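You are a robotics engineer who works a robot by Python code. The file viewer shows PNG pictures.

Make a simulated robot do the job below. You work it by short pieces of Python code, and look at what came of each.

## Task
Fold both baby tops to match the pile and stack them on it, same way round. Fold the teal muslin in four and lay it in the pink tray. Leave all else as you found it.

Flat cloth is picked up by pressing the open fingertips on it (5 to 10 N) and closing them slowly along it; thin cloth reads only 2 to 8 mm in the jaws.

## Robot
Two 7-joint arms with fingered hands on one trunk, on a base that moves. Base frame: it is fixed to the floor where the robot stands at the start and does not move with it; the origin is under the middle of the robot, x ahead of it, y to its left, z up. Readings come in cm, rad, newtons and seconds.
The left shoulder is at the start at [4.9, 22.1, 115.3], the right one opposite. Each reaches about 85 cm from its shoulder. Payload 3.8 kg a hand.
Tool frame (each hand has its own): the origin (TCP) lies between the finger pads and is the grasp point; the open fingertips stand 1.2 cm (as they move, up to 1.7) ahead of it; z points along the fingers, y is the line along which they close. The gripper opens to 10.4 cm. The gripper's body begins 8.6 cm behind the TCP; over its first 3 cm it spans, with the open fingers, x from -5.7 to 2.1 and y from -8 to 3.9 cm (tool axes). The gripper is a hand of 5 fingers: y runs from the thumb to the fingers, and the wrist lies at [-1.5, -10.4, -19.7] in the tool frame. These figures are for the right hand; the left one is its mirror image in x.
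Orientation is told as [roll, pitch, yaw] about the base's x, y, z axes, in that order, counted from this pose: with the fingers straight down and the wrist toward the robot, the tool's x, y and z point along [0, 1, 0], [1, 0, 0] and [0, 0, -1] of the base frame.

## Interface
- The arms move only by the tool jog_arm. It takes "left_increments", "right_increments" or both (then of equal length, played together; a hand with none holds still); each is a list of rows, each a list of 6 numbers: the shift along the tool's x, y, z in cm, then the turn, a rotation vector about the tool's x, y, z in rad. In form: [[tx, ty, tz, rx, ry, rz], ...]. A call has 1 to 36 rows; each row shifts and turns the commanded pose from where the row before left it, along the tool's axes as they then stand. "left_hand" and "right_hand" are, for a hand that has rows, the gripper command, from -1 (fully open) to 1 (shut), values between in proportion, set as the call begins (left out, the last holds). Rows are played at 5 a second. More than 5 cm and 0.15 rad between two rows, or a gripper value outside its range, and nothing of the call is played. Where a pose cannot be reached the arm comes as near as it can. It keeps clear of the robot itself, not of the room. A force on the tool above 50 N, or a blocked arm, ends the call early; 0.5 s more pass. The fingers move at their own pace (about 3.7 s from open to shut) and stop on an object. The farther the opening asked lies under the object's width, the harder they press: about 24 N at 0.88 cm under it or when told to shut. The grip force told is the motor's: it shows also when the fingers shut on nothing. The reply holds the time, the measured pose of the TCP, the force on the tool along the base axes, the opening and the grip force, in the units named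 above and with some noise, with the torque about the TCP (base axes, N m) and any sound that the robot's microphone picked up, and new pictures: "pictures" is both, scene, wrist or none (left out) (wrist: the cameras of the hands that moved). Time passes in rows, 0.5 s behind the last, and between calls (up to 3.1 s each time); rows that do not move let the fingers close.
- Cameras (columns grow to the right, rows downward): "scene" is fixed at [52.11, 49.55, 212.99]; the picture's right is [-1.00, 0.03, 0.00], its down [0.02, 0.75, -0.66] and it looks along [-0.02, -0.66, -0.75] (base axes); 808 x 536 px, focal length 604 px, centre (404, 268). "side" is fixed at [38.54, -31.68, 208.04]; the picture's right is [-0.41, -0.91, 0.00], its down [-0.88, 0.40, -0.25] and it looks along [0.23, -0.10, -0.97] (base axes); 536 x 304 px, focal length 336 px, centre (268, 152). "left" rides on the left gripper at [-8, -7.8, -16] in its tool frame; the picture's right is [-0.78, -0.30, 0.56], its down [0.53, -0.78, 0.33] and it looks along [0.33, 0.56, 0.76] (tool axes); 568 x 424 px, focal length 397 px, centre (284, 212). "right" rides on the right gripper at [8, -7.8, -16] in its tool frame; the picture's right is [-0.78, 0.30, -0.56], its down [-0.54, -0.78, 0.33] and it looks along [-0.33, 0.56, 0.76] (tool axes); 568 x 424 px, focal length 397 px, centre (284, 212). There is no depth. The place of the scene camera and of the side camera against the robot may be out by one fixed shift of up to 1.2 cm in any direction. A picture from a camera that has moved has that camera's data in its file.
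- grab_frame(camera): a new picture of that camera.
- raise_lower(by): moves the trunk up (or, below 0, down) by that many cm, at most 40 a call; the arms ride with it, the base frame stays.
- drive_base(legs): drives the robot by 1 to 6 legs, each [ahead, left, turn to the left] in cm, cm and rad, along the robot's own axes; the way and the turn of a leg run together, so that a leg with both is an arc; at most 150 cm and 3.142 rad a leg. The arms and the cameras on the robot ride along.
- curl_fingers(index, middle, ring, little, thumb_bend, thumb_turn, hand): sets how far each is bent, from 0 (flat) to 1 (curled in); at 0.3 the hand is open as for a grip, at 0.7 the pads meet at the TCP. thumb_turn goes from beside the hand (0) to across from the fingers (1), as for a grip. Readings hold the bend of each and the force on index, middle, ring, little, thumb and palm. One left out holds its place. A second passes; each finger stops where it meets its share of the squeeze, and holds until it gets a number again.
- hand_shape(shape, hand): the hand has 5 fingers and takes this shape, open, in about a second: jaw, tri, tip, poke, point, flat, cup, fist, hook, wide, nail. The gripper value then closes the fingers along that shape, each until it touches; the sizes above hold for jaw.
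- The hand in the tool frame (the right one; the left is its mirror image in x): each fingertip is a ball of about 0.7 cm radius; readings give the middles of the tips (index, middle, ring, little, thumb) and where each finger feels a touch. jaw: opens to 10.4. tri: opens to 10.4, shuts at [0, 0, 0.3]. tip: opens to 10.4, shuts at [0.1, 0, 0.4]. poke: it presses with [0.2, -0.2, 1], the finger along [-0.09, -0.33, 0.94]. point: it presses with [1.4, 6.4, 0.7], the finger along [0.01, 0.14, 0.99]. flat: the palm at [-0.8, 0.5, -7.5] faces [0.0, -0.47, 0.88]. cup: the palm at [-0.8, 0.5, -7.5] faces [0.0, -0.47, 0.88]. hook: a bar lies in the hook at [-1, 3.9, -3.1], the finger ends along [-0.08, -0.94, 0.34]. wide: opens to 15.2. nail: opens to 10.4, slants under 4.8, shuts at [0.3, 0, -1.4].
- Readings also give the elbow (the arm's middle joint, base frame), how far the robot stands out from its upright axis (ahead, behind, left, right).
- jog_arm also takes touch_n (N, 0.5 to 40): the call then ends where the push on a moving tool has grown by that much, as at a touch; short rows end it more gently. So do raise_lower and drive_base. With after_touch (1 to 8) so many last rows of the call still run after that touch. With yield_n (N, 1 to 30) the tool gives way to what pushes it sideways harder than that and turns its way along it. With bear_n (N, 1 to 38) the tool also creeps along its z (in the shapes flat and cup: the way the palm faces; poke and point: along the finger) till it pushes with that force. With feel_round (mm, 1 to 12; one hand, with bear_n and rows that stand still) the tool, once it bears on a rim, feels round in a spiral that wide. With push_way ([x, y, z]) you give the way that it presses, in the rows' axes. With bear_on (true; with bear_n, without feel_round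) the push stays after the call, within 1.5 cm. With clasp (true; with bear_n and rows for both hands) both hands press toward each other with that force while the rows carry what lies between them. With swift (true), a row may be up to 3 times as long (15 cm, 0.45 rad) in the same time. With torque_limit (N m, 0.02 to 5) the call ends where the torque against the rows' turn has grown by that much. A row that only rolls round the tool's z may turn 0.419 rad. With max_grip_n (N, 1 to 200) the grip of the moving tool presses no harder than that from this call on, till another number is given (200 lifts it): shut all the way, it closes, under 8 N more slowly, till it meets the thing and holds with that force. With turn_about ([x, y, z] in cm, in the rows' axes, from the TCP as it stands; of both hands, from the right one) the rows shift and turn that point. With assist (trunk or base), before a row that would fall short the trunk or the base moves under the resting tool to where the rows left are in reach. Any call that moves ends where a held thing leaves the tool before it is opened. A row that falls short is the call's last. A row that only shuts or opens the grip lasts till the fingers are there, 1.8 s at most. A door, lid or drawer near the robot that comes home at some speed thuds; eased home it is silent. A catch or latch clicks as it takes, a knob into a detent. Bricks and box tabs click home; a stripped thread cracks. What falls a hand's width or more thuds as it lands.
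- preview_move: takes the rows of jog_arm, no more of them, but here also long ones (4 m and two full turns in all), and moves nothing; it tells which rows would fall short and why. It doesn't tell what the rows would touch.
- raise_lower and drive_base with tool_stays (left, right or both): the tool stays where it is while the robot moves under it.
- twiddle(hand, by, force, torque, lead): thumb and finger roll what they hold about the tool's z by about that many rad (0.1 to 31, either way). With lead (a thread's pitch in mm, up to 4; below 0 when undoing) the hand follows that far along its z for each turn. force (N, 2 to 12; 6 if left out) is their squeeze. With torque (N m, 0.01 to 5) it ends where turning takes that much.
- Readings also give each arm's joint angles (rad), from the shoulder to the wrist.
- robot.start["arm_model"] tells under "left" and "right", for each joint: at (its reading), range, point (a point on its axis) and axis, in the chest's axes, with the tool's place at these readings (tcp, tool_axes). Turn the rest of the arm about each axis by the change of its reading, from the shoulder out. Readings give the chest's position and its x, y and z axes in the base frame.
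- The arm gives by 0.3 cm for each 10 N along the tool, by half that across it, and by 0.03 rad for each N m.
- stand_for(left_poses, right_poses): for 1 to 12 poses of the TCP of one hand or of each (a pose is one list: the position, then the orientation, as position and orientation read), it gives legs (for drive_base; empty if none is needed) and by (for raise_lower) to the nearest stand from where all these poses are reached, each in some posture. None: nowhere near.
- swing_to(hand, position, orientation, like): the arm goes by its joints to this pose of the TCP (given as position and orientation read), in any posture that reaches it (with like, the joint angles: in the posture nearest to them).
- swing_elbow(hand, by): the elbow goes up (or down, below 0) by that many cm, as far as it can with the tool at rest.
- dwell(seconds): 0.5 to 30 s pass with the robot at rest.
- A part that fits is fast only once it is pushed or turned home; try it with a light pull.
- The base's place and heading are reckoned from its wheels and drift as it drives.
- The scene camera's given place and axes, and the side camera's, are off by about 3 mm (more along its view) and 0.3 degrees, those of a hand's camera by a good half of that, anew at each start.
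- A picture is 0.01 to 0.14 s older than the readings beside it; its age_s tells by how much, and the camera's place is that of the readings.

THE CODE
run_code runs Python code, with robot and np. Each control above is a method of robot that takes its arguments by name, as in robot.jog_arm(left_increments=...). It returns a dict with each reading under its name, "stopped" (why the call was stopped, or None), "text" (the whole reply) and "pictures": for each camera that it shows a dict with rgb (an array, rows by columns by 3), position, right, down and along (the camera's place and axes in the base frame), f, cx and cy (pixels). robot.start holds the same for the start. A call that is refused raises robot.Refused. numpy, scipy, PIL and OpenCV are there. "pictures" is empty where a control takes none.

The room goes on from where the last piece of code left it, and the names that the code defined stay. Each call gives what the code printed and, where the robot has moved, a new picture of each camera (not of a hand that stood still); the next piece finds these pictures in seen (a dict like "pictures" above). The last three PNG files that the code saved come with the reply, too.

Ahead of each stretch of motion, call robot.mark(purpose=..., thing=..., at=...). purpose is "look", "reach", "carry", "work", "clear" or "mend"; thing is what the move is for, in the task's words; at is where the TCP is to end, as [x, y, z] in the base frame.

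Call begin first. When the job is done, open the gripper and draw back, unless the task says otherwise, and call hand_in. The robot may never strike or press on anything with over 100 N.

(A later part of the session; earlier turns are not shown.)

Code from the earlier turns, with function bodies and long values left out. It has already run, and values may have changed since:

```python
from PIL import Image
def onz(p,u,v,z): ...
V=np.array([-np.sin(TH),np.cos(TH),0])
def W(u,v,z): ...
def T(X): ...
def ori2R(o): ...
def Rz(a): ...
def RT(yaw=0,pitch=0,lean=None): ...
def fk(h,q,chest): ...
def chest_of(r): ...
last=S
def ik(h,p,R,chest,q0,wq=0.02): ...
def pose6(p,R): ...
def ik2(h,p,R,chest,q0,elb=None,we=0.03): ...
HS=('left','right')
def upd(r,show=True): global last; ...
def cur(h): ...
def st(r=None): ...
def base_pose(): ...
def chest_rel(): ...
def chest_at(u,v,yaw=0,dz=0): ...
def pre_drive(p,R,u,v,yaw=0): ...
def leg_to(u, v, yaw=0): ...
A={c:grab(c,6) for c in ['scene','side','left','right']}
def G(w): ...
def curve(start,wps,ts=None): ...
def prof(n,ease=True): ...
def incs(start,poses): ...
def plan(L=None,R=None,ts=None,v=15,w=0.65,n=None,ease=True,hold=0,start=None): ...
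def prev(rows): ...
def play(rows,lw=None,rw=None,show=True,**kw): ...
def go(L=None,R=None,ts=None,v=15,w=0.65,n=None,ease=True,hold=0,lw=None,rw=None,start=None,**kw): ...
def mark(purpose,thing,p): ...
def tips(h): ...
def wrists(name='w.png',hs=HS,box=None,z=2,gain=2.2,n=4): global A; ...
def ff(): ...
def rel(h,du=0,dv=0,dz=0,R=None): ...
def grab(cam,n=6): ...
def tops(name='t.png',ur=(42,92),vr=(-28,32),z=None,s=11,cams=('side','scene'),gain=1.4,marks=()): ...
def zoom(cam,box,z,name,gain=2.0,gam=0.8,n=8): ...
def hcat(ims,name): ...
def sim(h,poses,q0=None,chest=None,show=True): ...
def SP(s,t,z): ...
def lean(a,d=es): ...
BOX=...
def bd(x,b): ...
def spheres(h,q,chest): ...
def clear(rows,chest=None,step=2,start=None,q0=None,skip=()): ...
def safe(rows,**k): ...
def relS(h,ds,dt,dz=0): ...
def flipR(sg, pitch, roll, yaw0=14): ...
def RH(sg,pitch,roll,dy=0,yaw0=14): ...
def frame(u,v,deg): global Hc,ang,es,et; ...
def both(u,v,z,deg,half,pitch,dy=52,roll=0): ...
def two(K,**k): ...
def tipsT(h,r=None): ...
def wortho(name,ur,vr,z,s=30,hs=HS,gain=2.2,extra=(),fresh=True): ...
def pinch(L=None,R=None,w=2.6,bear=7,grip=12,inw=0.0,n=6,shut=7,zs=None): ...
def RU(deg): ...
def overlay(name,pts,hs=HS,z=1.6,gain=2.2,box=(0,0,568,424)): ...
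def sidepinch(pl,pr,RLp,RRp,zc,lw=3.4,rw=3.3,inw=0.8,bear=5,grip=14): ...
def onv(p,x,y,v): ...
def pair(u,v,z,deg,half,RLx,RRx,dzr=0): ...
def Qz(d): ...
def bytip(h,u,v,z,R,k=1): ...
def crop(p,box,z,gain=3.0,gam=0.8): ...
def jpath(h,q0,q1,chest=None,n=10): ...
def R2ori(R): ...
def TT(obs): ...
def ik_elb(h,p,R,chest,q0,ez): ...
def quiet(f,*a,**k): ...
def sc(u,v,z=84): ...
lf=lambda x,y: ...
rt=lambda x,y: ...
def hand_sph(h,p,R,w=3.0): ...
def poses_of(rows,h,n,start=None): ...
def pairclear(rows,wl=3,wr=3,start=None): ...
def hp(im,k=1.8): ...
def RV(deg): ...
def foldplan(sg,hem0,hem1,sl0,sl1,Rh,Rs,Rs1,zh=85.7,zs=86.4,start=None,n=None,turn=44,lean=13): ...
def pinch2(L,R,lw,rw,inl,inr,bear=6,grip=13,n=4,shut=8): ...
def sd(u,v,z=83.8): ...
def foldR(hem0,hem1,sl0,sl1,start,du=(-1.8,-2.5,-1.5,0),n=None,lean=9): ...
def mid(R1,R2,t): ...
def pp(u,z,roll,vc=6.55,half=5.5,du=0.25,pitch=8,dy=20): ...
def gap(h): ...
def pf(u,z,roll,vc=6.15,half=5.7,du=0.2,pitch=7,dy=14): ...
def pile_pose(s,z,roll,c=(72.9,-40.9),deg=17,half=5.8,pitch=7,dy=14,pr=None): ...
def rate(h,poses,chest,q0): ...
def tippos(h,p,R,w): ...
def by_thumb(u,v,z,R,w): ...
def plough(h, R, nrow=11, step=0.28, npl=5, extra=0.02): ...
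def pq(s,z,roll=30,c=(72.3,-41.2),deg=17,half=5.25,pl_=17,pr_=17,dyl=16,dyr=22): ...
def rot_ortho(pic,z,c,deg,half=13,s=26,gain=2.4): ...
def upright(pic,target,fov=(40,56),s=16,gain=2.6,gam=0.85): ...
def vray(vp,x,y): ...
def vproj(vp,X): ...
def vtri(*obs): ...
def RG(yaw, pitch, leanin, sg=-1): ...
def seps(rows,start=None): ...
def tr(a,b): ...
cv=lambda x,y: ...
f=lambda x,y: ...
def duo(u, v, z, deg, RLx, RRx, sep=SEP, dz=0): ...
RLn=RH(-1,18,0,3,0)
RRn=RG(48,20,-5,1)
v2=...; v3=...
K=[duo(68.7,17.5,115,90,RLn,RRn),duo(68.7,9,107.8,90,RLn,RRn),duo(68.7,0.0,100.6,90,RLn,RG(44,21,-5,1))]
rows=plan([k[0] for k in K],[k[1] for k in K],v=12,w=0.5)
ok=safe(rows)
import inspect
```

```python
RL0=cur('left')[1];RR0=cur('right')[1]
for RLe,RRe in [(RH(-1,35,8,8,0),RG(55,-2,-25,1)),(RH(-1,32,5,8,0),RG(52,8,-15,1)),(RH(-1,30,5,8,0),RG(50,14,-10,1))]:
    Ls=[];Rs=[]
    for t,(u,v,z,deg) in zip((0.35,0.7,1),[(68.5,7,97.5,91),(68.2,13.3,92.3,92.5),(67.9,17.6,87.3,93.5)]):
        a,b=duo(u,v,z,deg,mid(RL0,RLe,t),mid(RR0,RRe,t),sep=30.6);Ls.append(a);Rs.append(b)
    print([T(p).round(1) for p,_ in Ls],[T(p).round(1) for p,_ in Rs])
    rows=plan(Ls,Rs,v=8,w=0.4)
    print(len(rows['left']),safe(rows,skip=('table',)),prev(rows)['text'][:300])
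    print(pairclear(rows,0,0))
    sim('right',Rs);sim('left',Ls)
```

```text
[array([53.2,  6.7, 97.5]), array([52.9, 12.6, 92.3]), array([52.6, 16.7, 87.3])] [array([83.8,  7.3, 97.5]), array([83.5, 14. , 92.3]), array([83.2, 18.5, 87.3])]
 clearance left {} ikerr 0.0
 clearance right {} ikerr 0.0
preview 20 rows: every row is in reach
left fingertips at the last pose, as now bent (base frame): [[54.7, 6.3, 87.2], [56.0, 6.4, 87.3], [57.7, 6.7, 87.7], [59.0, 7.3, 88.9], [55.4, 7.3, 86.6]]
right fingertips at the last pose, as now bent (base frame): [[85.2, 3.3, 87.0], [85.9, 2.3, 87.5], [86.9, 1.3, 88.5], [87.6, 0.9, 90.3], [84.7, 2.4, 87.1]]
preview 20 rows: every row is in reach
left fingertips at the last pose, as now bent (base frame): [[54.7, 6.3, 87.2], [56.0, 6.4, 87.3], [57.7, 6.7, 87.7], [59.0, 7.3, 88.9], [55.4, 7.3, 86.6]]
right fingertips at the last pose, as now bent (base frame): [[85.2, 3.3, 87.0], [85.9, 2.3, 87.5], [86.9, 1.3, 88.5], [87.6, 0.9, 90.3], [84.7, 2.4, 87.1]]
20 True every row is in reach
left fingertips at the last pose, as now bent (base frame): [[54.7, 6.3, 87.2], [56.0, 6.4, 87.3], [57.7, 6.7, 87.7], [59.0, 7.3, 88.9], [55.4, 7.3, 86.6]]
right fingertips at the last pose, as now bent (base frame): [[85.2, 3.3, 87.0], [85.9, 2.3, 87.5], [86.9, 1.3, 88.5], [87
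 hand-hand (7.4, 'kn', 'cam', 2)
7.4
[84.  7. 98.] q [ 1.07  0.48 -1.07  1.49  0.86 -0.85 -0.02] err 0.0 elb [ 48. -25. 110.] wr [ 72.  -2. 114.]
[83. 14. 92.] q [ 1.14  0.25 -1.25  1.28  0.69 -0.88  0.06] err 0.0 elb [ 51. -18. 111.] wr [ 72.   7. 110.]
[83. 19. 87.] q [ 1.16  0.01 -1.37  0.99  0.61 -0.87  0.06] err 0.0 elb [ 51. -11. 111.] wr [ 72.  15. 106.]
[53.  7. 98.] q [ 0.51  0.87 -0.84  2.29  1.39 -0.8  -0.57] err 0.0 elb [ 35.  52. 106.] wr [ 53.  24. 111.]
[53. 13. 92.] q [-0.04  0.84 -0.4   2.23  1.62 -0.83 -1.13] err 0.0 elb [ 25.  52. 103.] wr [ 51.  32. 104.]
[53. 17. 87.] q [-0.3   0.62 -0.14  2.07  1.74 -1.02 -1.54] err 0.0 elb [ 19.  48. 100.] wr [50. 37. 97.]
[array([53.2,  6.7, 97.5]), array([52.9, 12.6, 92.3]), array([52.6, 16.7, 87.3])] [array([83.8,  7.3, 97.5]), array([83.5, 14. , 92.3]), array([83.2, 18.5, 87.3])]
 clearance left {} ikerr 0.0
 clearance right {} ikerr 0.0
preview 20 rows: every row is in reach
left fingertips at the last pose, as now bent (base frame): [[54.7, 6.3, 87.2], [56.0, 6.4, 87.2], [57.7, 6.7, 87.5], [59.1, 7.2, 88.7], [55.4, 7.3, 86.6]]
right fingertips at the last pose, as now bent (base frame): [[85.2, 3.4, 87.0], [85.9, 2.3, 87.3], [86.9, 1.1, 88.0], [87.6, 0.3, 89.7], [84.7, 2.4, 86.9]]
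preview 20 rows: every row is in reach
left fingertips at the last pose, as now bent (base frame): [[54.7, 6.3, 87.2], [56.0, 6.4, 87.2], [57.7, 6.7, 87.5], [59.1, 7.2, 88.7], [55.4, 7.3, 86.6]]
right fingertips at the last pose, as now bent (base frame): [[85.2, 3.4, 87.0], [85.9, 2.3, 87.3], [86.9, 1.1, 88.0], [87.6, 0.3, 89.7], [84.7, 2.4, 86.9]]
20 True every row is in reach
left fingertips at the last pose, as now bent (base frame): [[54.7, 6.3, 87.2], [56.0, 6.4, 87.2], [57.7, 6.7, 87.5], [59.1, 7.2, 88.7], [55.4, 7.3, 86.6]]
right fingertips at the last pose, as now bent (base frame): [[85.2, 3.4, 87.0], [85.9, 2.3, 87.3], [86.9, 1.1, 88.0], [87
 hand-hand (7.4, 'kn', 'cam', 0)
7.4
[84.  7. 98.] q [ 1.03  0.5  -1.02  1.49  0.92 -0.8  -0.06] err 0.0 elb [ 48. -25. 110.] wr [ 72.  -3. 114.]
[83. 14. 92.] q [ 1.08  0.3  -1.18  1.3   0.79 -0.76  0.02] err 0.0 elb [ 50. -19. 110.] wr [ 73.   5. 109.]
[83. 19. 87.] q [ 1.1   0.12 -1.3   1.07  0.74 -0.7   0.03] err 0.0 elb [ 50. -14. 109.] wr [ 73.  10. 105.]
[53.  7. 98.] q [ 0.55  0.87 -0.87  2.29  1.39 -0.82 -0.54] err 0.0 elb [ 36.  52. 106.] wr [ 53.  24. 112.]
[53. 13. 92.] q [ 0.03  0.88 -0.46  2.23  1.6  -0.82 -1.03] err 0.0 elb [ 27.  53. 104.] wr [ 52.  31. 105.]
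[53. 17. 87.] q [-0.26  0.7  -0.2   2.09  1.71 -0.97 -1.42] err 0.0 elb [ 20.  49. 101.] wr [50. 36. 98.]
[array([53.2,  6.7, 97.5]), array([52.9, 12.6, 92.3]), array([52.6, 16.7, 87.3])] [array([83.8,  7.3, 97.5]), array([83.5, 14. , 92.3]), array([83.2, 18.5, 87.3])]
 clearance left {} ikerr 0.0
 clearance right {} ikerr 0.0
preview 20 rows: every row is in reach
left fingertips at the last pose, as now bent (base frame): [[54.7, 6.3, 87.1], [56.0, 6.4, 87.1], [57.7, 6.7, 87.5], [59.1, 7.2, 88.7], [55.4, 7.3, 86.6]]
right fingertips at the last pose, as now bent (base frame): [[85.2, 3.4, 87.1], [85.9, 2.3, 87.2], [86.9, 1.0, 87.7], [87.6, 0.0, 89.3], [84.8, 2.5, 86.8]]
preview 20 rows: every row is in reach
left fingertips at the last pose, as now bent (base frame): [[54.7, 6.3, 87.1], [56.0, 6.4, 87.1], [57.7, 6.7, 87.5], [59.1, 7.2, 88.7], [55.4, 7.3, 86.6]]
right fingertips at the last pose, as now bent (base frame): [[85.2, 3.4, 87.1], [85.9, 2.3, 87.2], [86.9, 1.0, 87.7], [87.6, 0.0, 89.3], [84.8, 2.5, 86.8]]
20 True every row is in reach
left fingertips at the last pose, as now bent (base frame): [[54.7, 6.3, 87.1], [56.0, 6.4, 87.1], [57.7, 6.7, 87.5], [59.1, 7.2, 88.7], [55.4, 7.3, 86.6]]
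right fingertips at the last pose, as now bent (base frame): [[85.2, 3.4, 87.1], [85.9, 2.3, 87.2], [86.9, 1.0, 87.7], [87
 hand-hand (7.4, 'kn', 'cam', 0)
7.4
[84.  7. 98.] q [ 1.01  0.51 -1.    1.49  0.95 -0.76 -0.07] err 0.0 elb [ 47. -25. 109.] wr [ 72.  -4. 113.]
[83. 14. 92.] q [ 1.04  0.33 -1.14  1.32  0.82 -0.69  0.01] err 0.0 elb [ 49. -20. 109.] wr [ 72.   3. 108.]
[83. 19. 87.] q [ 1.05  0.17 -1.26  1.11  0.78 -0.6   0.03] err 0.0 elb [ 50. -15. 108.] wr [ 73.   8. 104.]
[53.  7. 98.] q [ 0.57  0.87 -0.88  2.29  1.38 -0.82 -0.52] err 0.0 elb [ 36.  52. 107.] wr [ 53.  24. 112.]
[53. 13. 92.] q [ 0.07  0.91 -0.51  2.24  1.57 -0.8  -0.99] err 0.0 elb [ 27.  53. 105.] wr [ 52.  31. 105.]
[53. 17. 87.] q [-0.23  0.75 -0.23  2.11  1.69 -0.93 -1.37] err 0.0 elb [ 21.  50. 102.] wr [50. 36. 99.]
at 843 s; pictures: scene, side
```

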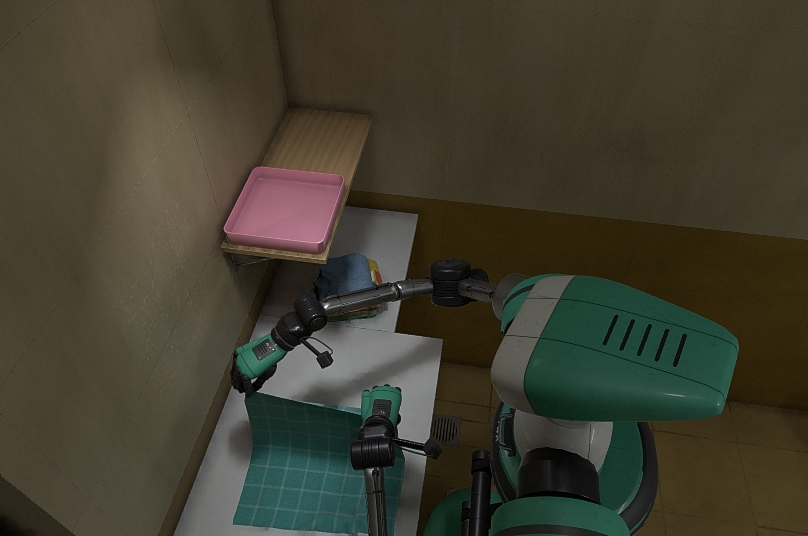

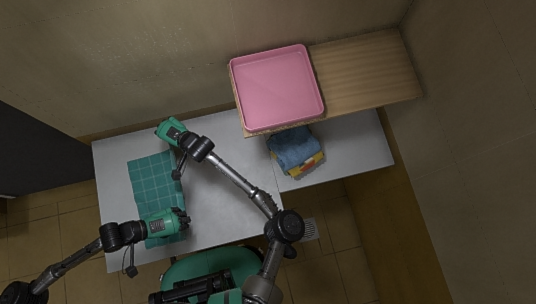

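```python
RLe,RRe=RH(-1,33,6,8,0),RG(55,-2,-25,1)
Ls=[];Rs=[]
for t,(u,v,z,deg) in zip((0.35,0.7,1),[(68.5,7,97.5,91),(68.2,13.3,92.3,92.5),(67.9,17.6,87.3,93.5)]):
    a,b=duo(u,v,z,deg,mid(RL0,RLe,t),mid(RR0,RRe,t),sep=30.6);Ls.append(a);Rs.append(b)
rows=plan(Ls,Rs,v=8,w=0.4,hold=2)
mark('work','teal muslin',Rs[-1][0])
if safe(rows,skip=('table',)):
    play(rows)
    print({h:gap(h) for h in HS})
    tops('m4.png',ur=(42,92),vr=(-8,34),z=83.2,s=14)
    wrists('m5.png',z=1.5,box=(0,0,568,424))
```

```text
clearance left {} ikerr 0.0
 clearance right {} ikerr 0.0
preview 22 rows: every row is in reach
left fingertips at the last pose, as now bent (base frame): [[54.7, 6.3, 87.2], [56.0, 6.4, 87.2], [57.6, 6.7, 87.6], [59.1, 7.3, 88.8], [55.4, 7.3, 86.6]]
right fingertips at the last pose, as now bent (base frame): [[85.2, 3.3, 87.0], [85.9, 2.3, 87.5], [86.9, 1.3, 88.5], [87.6, 0.9, 90.3], [84.7, 2.4, 87.1]]
t 848.0 stopped None
  L uvz [52.73 16.67 87.27] rpy [  7. -34. -86.] F [ 0.1 -0.4  0.5] w 0.0 g 13.9 elb [ 28.  57. 110.] q [ 0.1   1.14 -0.73  2.08  2.26 -0.56 -1.73]
  R uvz [83.17 18.58 87.36] rpy [-25.   1.  54.] F [-0.5 -0.1 -0.8] w 0.0 g 13.4 elb [ 50. -10. 109.] q [ 1.06 -0.01 -1.21  1.01  0.48 -0.91 -0.03]
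  TEXT: ["left joints allow a turn about the tool's z of: [4.014, -1.571]", "right joints allow a turn about the tool's z of: [1.222, -0.698]", 'stops so far: 1']
{'left': (1.14, 13.9), 'right': (1.07, 13.4)}
at 848 s; pictures: scene, right, left, side, m4.png, m5.png
```

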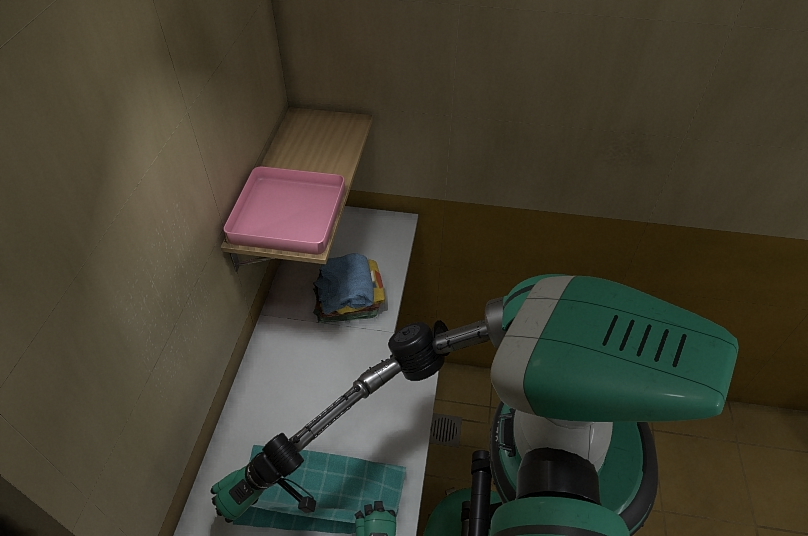

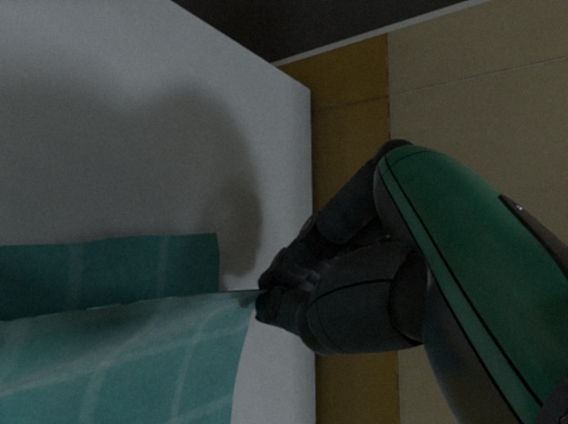

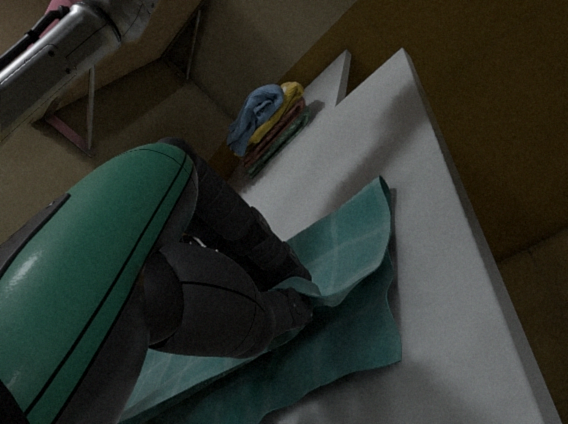

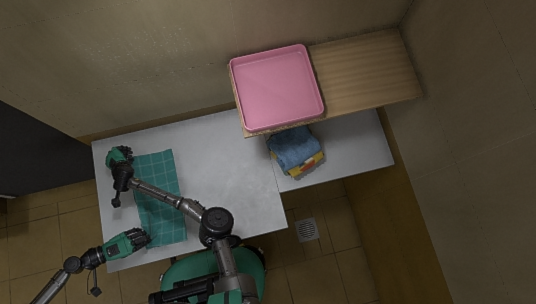

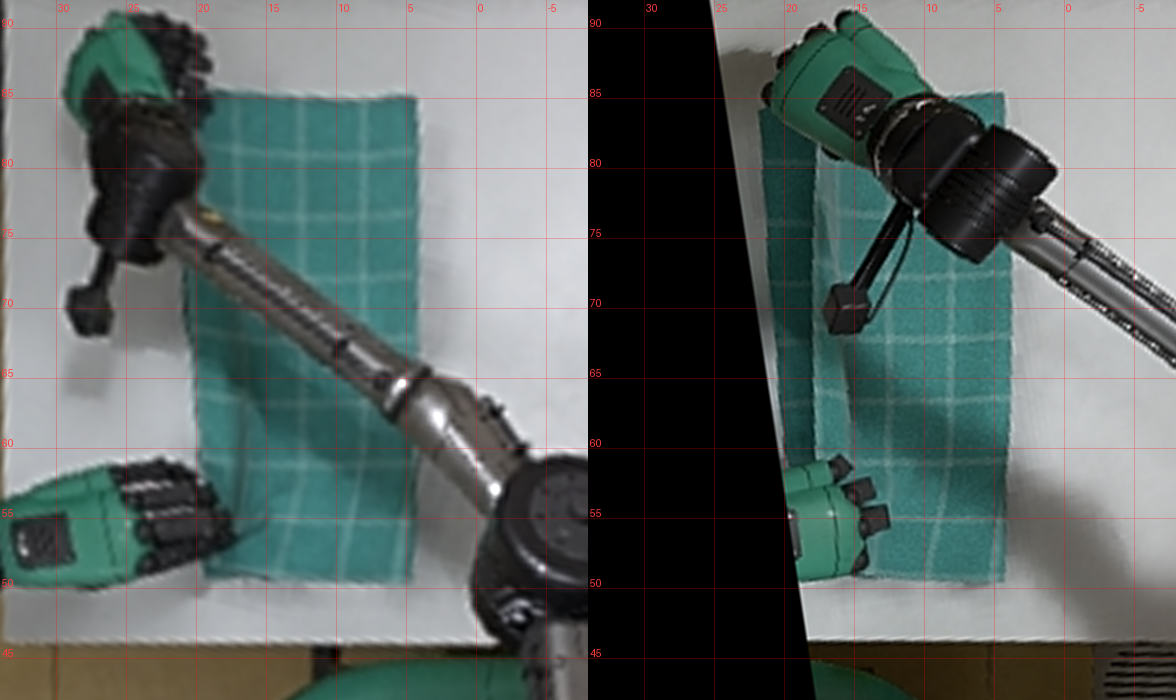

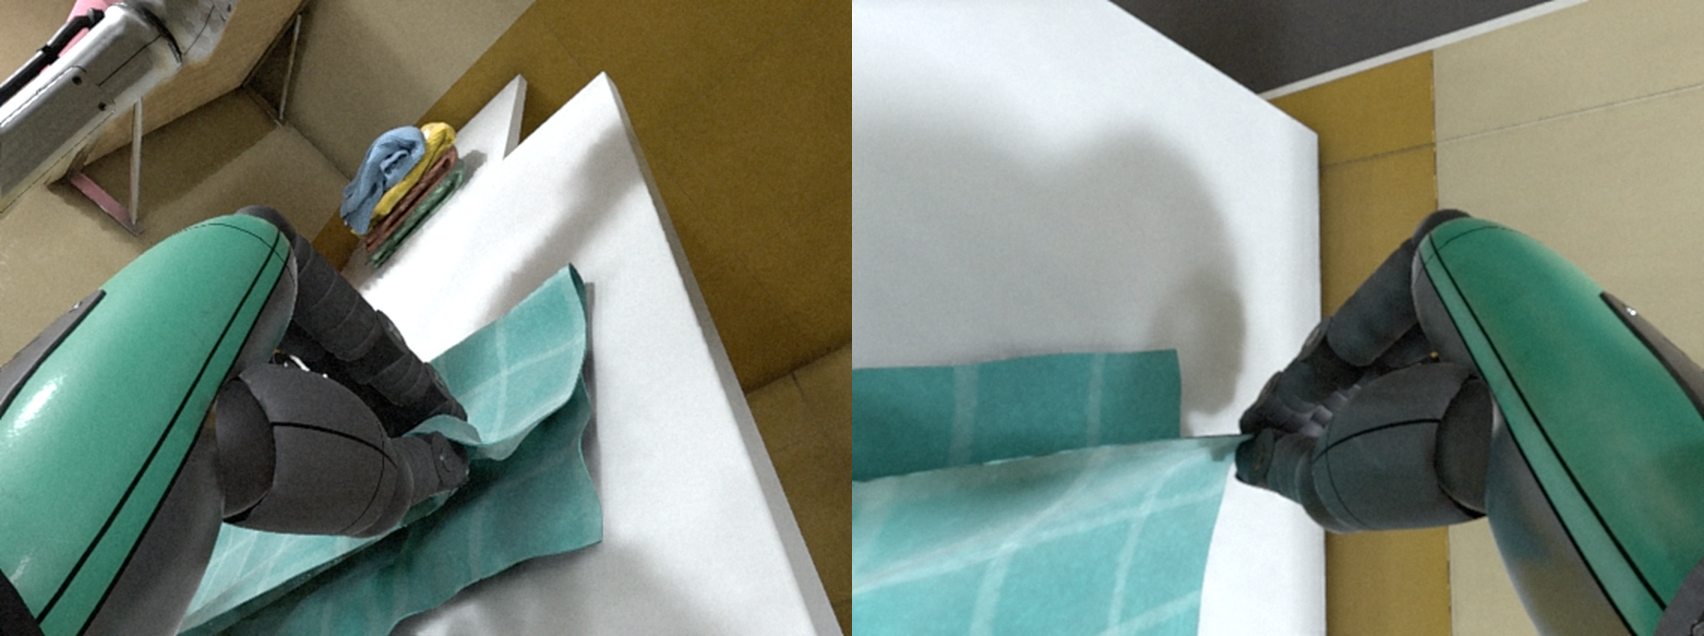

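```python
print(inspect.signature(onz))
print('R lower corner',onz(A['right'],215.5,233,83.1))
print('L lower corner',onz(A['left'],400.7,360.7,83.1))
print(tipsT('left'),tipsT('right'))
wortho('m6.png',(44,92),(-2,28),83.1,13,HS,2.2)
hcat([crop(A['left'],(230,220,420,400),4.5,2.6,0.8),crop(A['right'],(170,210,340,390),4.5,2.6,0.8)],'m7.png')
```

```text
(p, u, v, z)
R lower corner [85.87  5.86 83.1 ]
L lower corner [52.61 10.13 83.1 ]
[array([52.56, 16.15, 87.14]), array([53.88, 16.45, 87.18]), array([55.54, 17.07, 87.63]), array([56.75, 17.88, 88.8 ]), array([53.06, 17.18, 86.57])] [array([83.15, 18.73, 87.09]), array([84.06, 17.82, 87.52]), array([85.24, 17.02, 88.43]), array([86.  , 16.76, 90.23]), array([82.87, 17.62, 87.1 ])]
at 848 s; pictures: m6.png, m7.png
```

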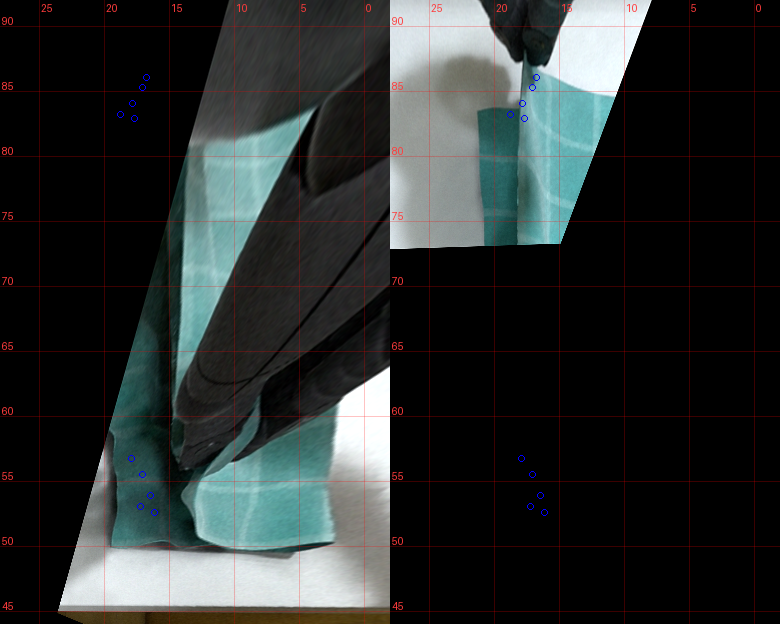

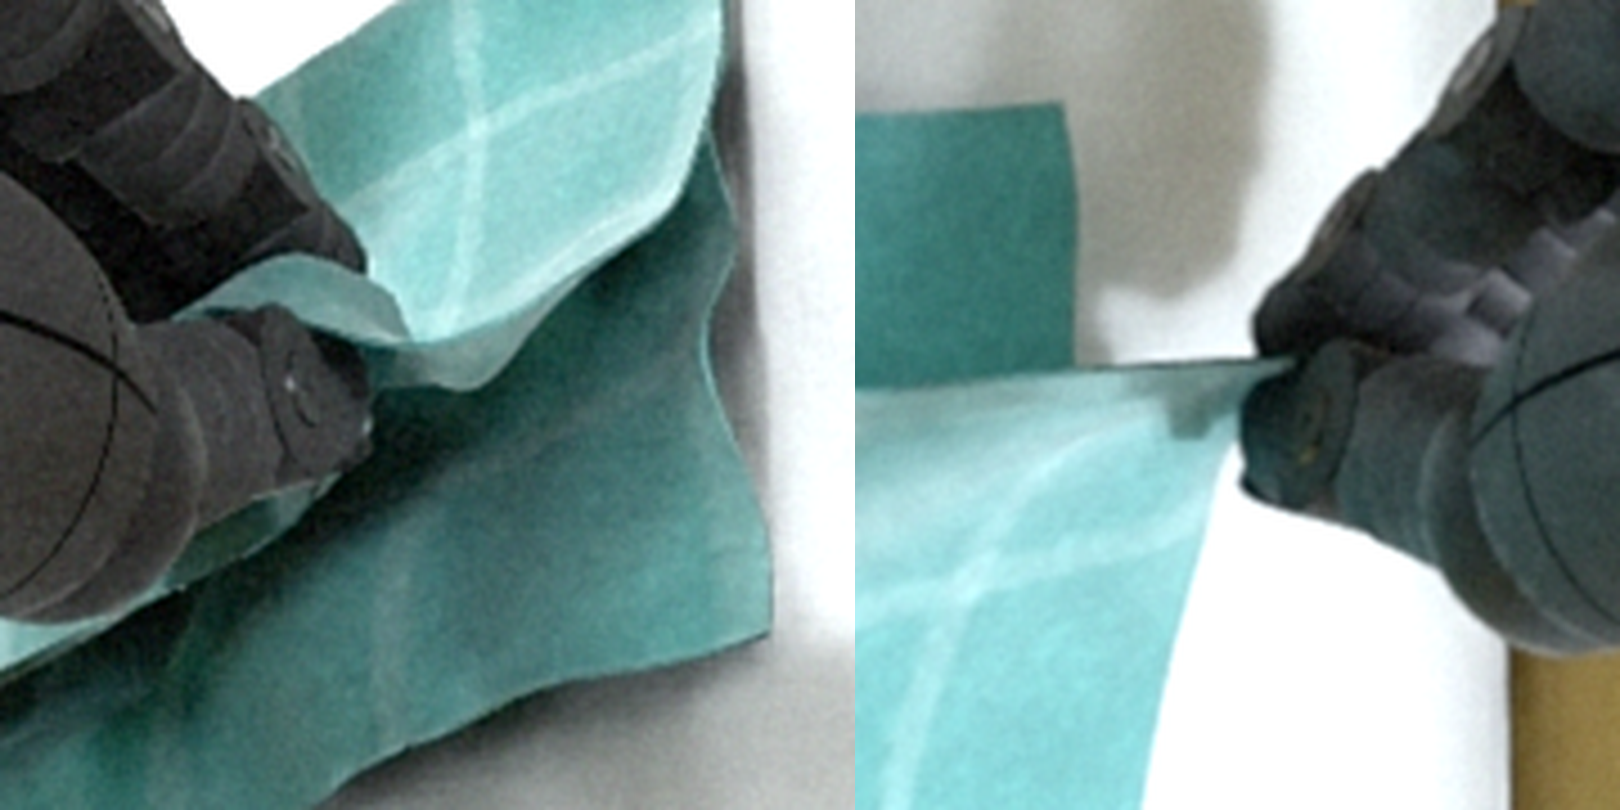

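```python
rows=plan([(W(52.6,17.3,85.3),RLe)],[(W(82.8,20.3,85.2),RRe)],v=4,w=0.4,hold=2)
mark('work','teal muslin',W(82.8,20.3,85.2))
if safe(rows,skip=('table',)):
    play(rows)
    print({h:gap(h) for h in HS})
    tops('m8.png',ur=(42,92),vr=(-8,34),z=83.2,s=14)
    wrists('m9.png',z=1.5,box=(0,0,568,424))
    wortho('m10.png',(44,92),(-2,28),83.3,13,HS,2.2)
```

```text
clearance left {} ikerr 0.0
 clearance right {} ikerr 0.0
preview 7 rows: every row is in reach
left fingertips at the last pose, as now bent (base frame): [[54.7, 6.9, 85.2], [56.0, 7.0, 85.2], [57.6, 7.4, 85.6], [59.1, 7.9, 86.8], [55.4, 7.9, 84.6]]
right fingertips at the last pose, as now bent (base frame): [[85.1, 5.1, 84.9], [85.8, 4.1, 85.3], [86.8, 3.1, 86.3], [87.6, 2.7, 88.1], [84.7, 4.1, 85.0]]
t 849.5 stopped None
  L uvz [52.61 17.32 85.3 ] rpy [  7. -34. -86.] F [ 0.1 -0.7  0.5] w 0.0 g 14.1 elb [ 27.  56. 109.] q [ 0.06  1.11 -0.72  2.03  2.28 -0.59 -1.8 ]
  R uvz [82.77 20.26 85.24] rpy [-25.   2.  54.] F [-0.4 -0.1 -0.6] w 0.0 g 14.0 elb [ 50.  -8. 110.] q [ 1.11 -0.08 -1.32  0.88  0.55 -0.84  0.03]
  TEXT: ["left joints allow a turn about the tool's z of: [4.014, -1.745]", "right joints allow a turn about the tool's z of: [1.047, -0.524]", 'stops so far: 1']
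{'left': (1.14, 14.1), 'right': (1.07, 14.0)}
at 850 s; pictures: scene, right, left, side, m8.png, m9.png, m10.png
```

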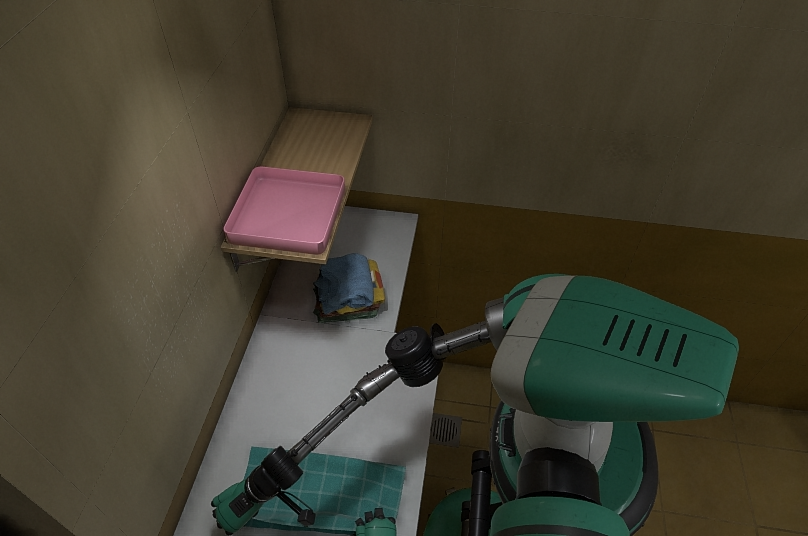

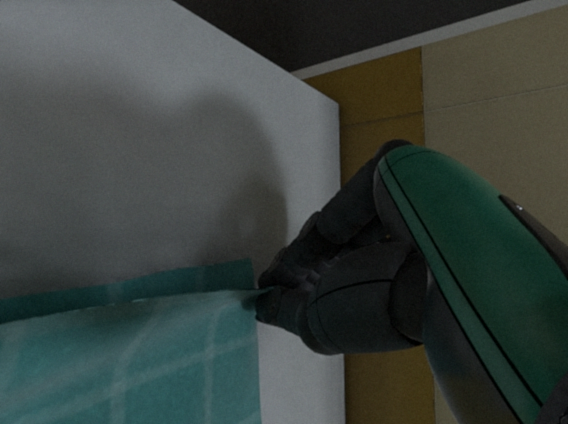

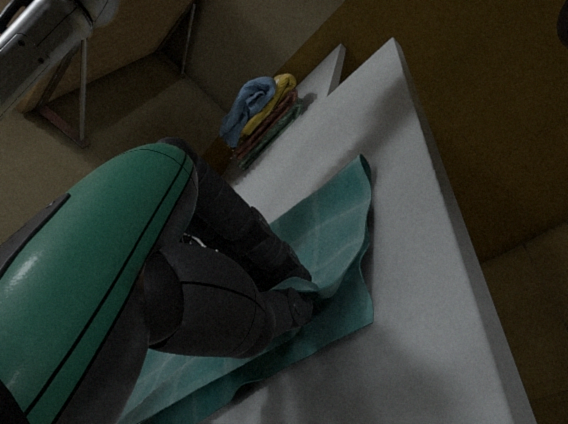

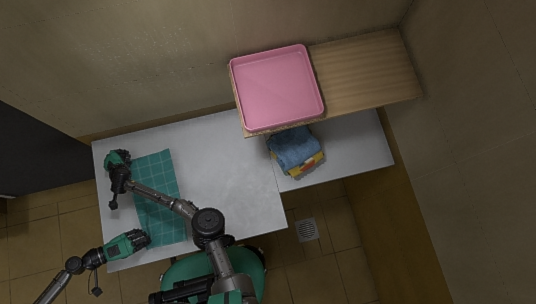

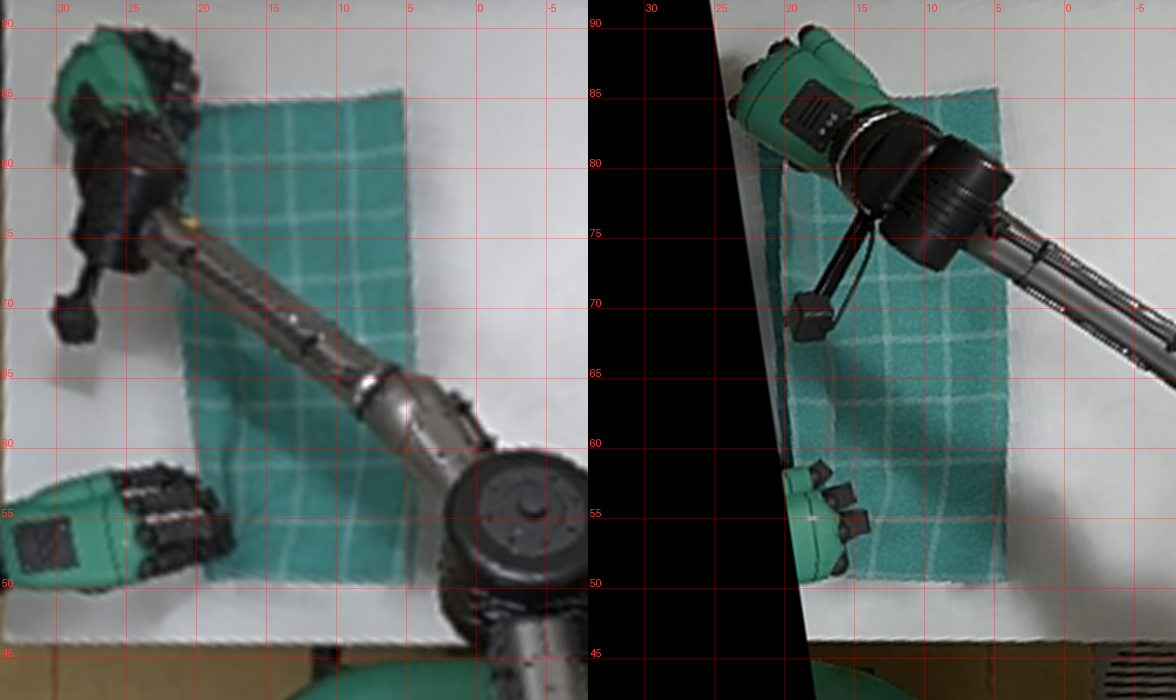

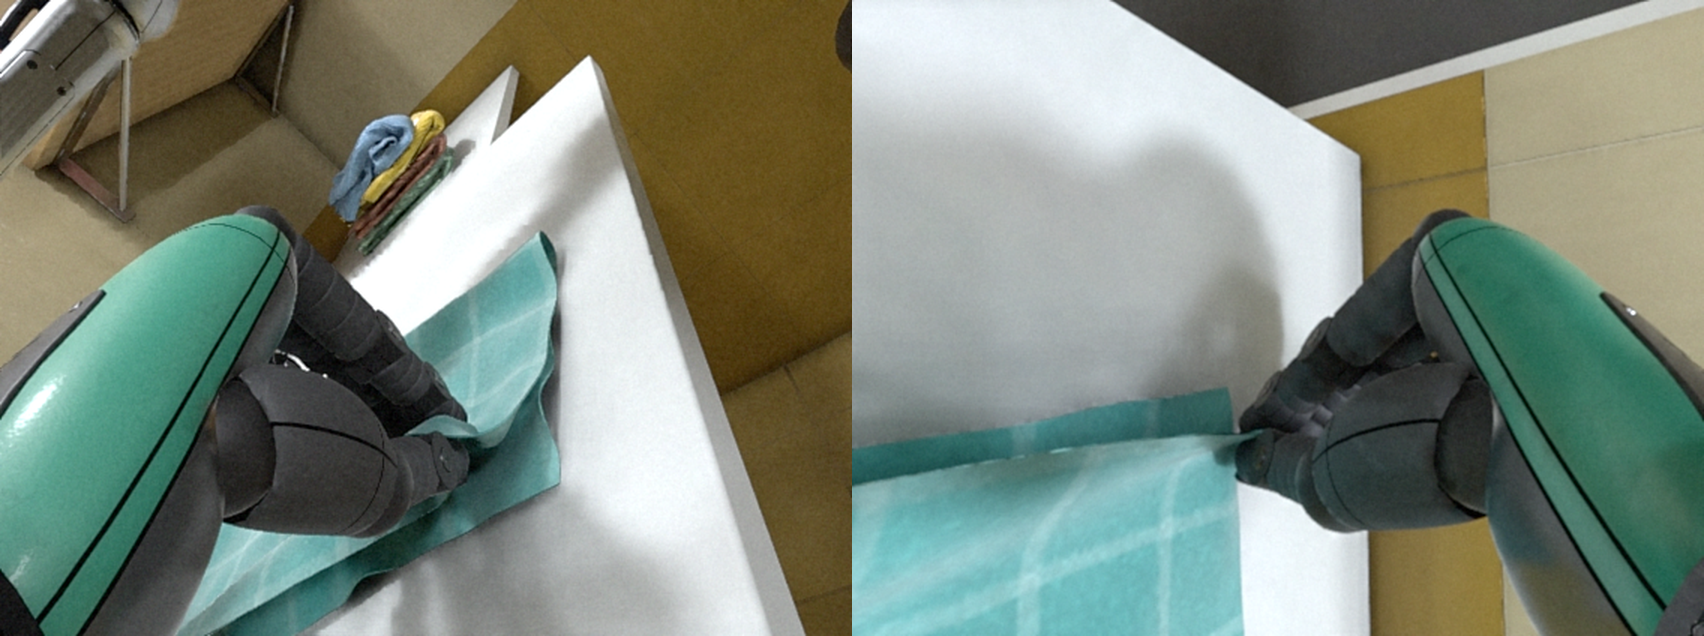

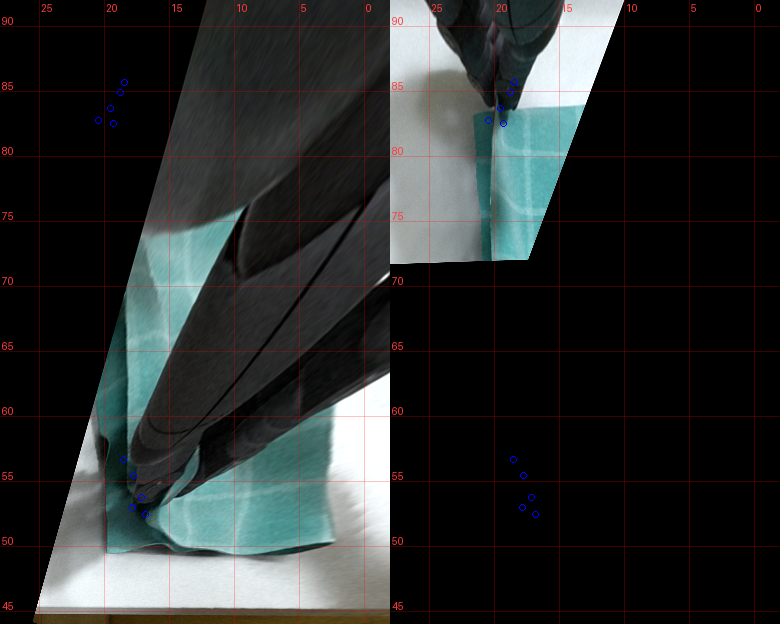

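```python
mark('clear','teal muslin',W(82.0,24.5,90))
L=[(W(52.6,20.0,85.5),RLe),(W(53.0,23.0,86.6),RLe),(W(55,24.5,91),RH(-1,25,3,15,0))]
R=[(W(83.0,22.6,85.5),RRe),(W(83.0,24.6,86.8),RG(55,2,-20,1)),(W(81.5,24.5,91),RG(52,6,-12,1))]
rows=plan(L,R,v=6,w=0.4)
if safe(rows,skip=('table',)):
    play({h:[[0.]*6]*5 for h in HS},lw=2.6,rw=2.6,show=False)
    play(rows)
    tops('m11.png',ur=(42,92),vr=(-8,34),z=83.3,s=14)
    wrists('m12.png',z=1.5,box=(0,0,568,424))
```

```text
clearance left {} ikerr 0.0
 clearance right {} ikerr 0.0
preview 17 rows: every row is in reach
left fingertips at the last pose, as now bent (base frame): [[58.4, 13.6, 90.8], [59.7, 13.8, 90.8], [61.4, 14.3, 91.1], [62.8, 14.9, 92.3], [59.0, 14.7, 90.3]]
right fingertips at the last pose, as now bent (base frame): [[84.6, 9.6, 90.6], [85.3, 8.5, 90.8], [86.3, 7.3, 91.4], [87.2, 6.5, 93.0], [84.1, 8.6, 90.5]]
t 855.2 stopped None
  L uvz [55.03 24.44 91.01] rpy [  3. -26. -77.] F [ 0.2 -0.5  0.2] w 2.45 g 0.1 elb [ 27.  60. 118.] q [ 0.04  1.44 -0.57  2.16  2.41 -0.52 -1.6 ]
  R uvz [81.48 24.51 91.  ] rpy [-13.  -6.  53.] F [ 0.   0.  -0.6] w 2.57 g 0.1 elb [ 52. -10. 114.] q [ 1.27 -0.02 -1.46  1.    0.87 -0.75  0.17]
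  TEXT: ["left joints allow a turn about the tool's z of: [2.793, -0.349]", "right joints allow a turn about the tool's z of: [1.222, -0.524]", 'stops so far: 1']
at 855 s; pictures: scene, right, left, side, m11.png, m12.png
```

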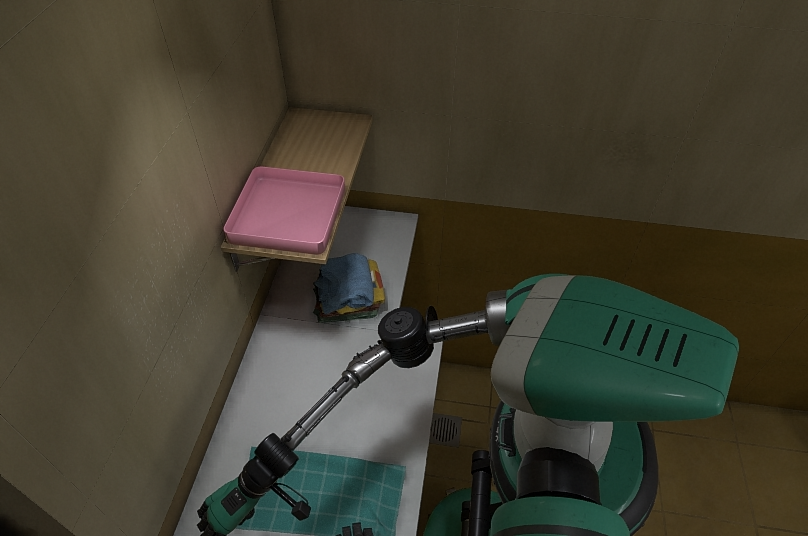

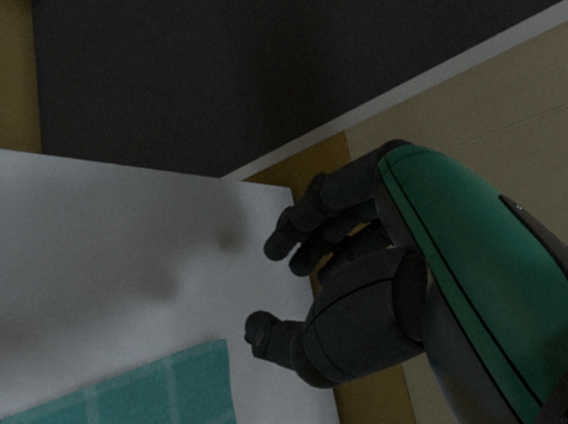

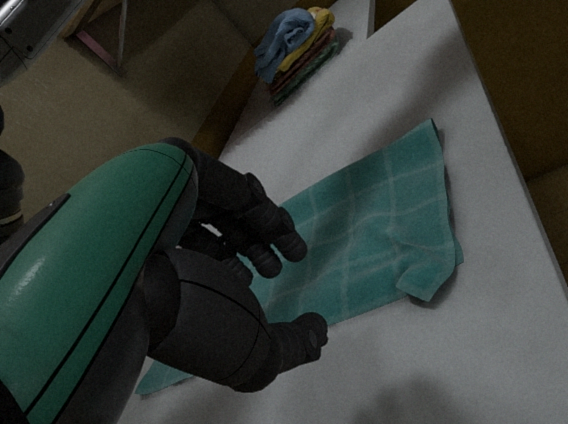

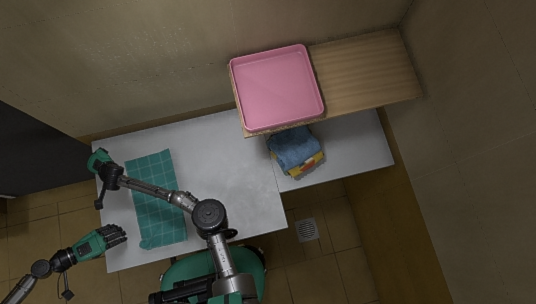

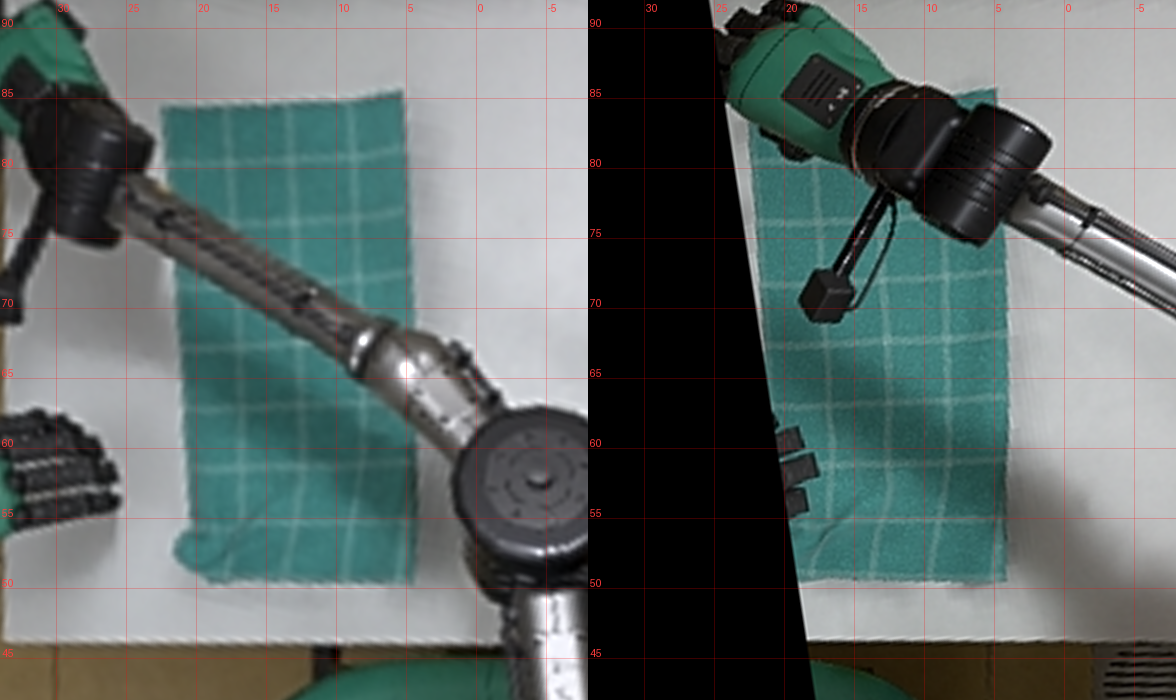

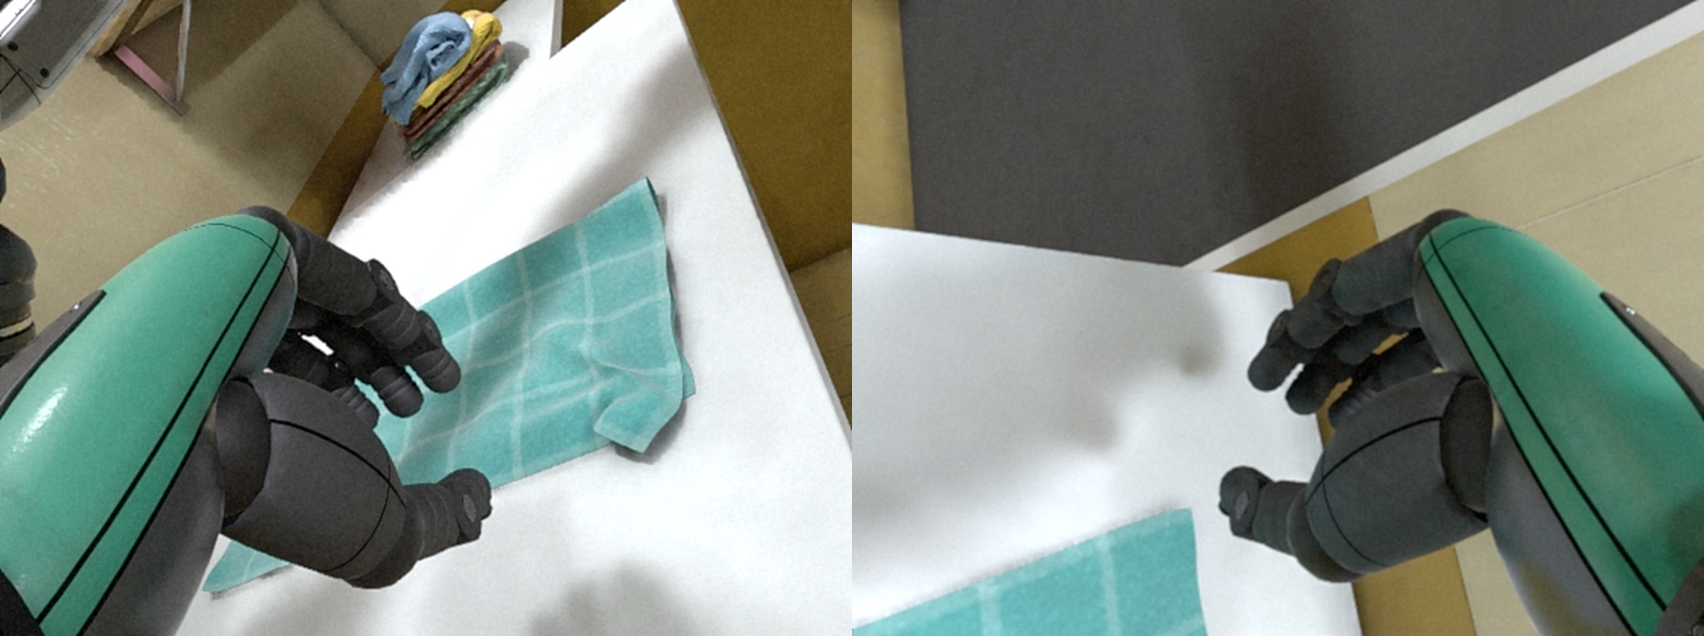

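```python
A['left']=grab('left',8)
hcat([crop(A['left'],(330,190,490,330),6,2.4,0.8)],'m13.png')
wortho('m14.png',(44,92),(-2,28),83.3,16,('left',),2.4)
for yaw,lean,pitch in [(35,0,4),(40,0,4),(30,5,4),(45,0,4),(25,8,4)]:
    st={'left':(W(67.7,18.8,84),RG(-yaw,pitch,lean,-1)),'right':(W(67.7,6.4,84),RG(yaw,pitch,lean,1))}
    print(yaw,lean,st['right'][1][:,2]@V,end=' ')
    pairclear({h:[[0.]*6] for h in HS},3.6,3.6,st)
print(BOX)
```

```text
35 0 0.0400106696225707  hand-hand (4.4, 'cam', 'cam', 0)
40 0 0.04483859701814814  hand-hand (4.5, 'pip', 'pip', 0)
30 5 0.11017346091412623  hand-hand (4.8, 'cam', 'cam', 0)
45 0 0.04932527561613236  hand-hand (4.1, 'pip', 'pip', 0)
25 8 0.15530676955620798  hand-hand (4.4, 'cam', 'cam', 0)
{'shelf': ([71.6, -80, 115.2], [98, -23.7, 117.6]), 'tray': ([72.2, -47, 117.4], [94.5, -24.6, 121.6]), 'wall': ([95.3, -100, 0], [120, 36, 250]), 'rwall': ([-50, -100, 0], [120, -77.5, 250]), 'table': ([46, -31.8, 79], [96, 34, 82.9]), 'stable': ([58.6, -77, 79], [96, -31.8, 82.9]), 'strutL0': ([91, -29.3, 107.2], [96, -26.900000000000002, 115.5]), 'strutL1': ([86, -29.3, 109.4], [91, -26.900000000000002, 115.5]), 'strutL2': ([81, -29.3, 111.8], [86, -26.900000000000002, 115.5]), 'strutL3': ([76, -29.3, 114], [81, -26.900000000000002, 115.5]), 'strutR0': ([91, -74.2, 107.2], [96, -71.8, 115.5]), 'strutR1': ([86, -74.2, 109.4], [91, -71.8, 115.5]), 'strutR2': ([81, -74.2, 111.8], [86, -71.8, 115.5]), 'strutR3': ([76, -74.2, 114], [81, -71.8, 115.5])}
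at 855 s; pictures: m13.png, m14.png
```

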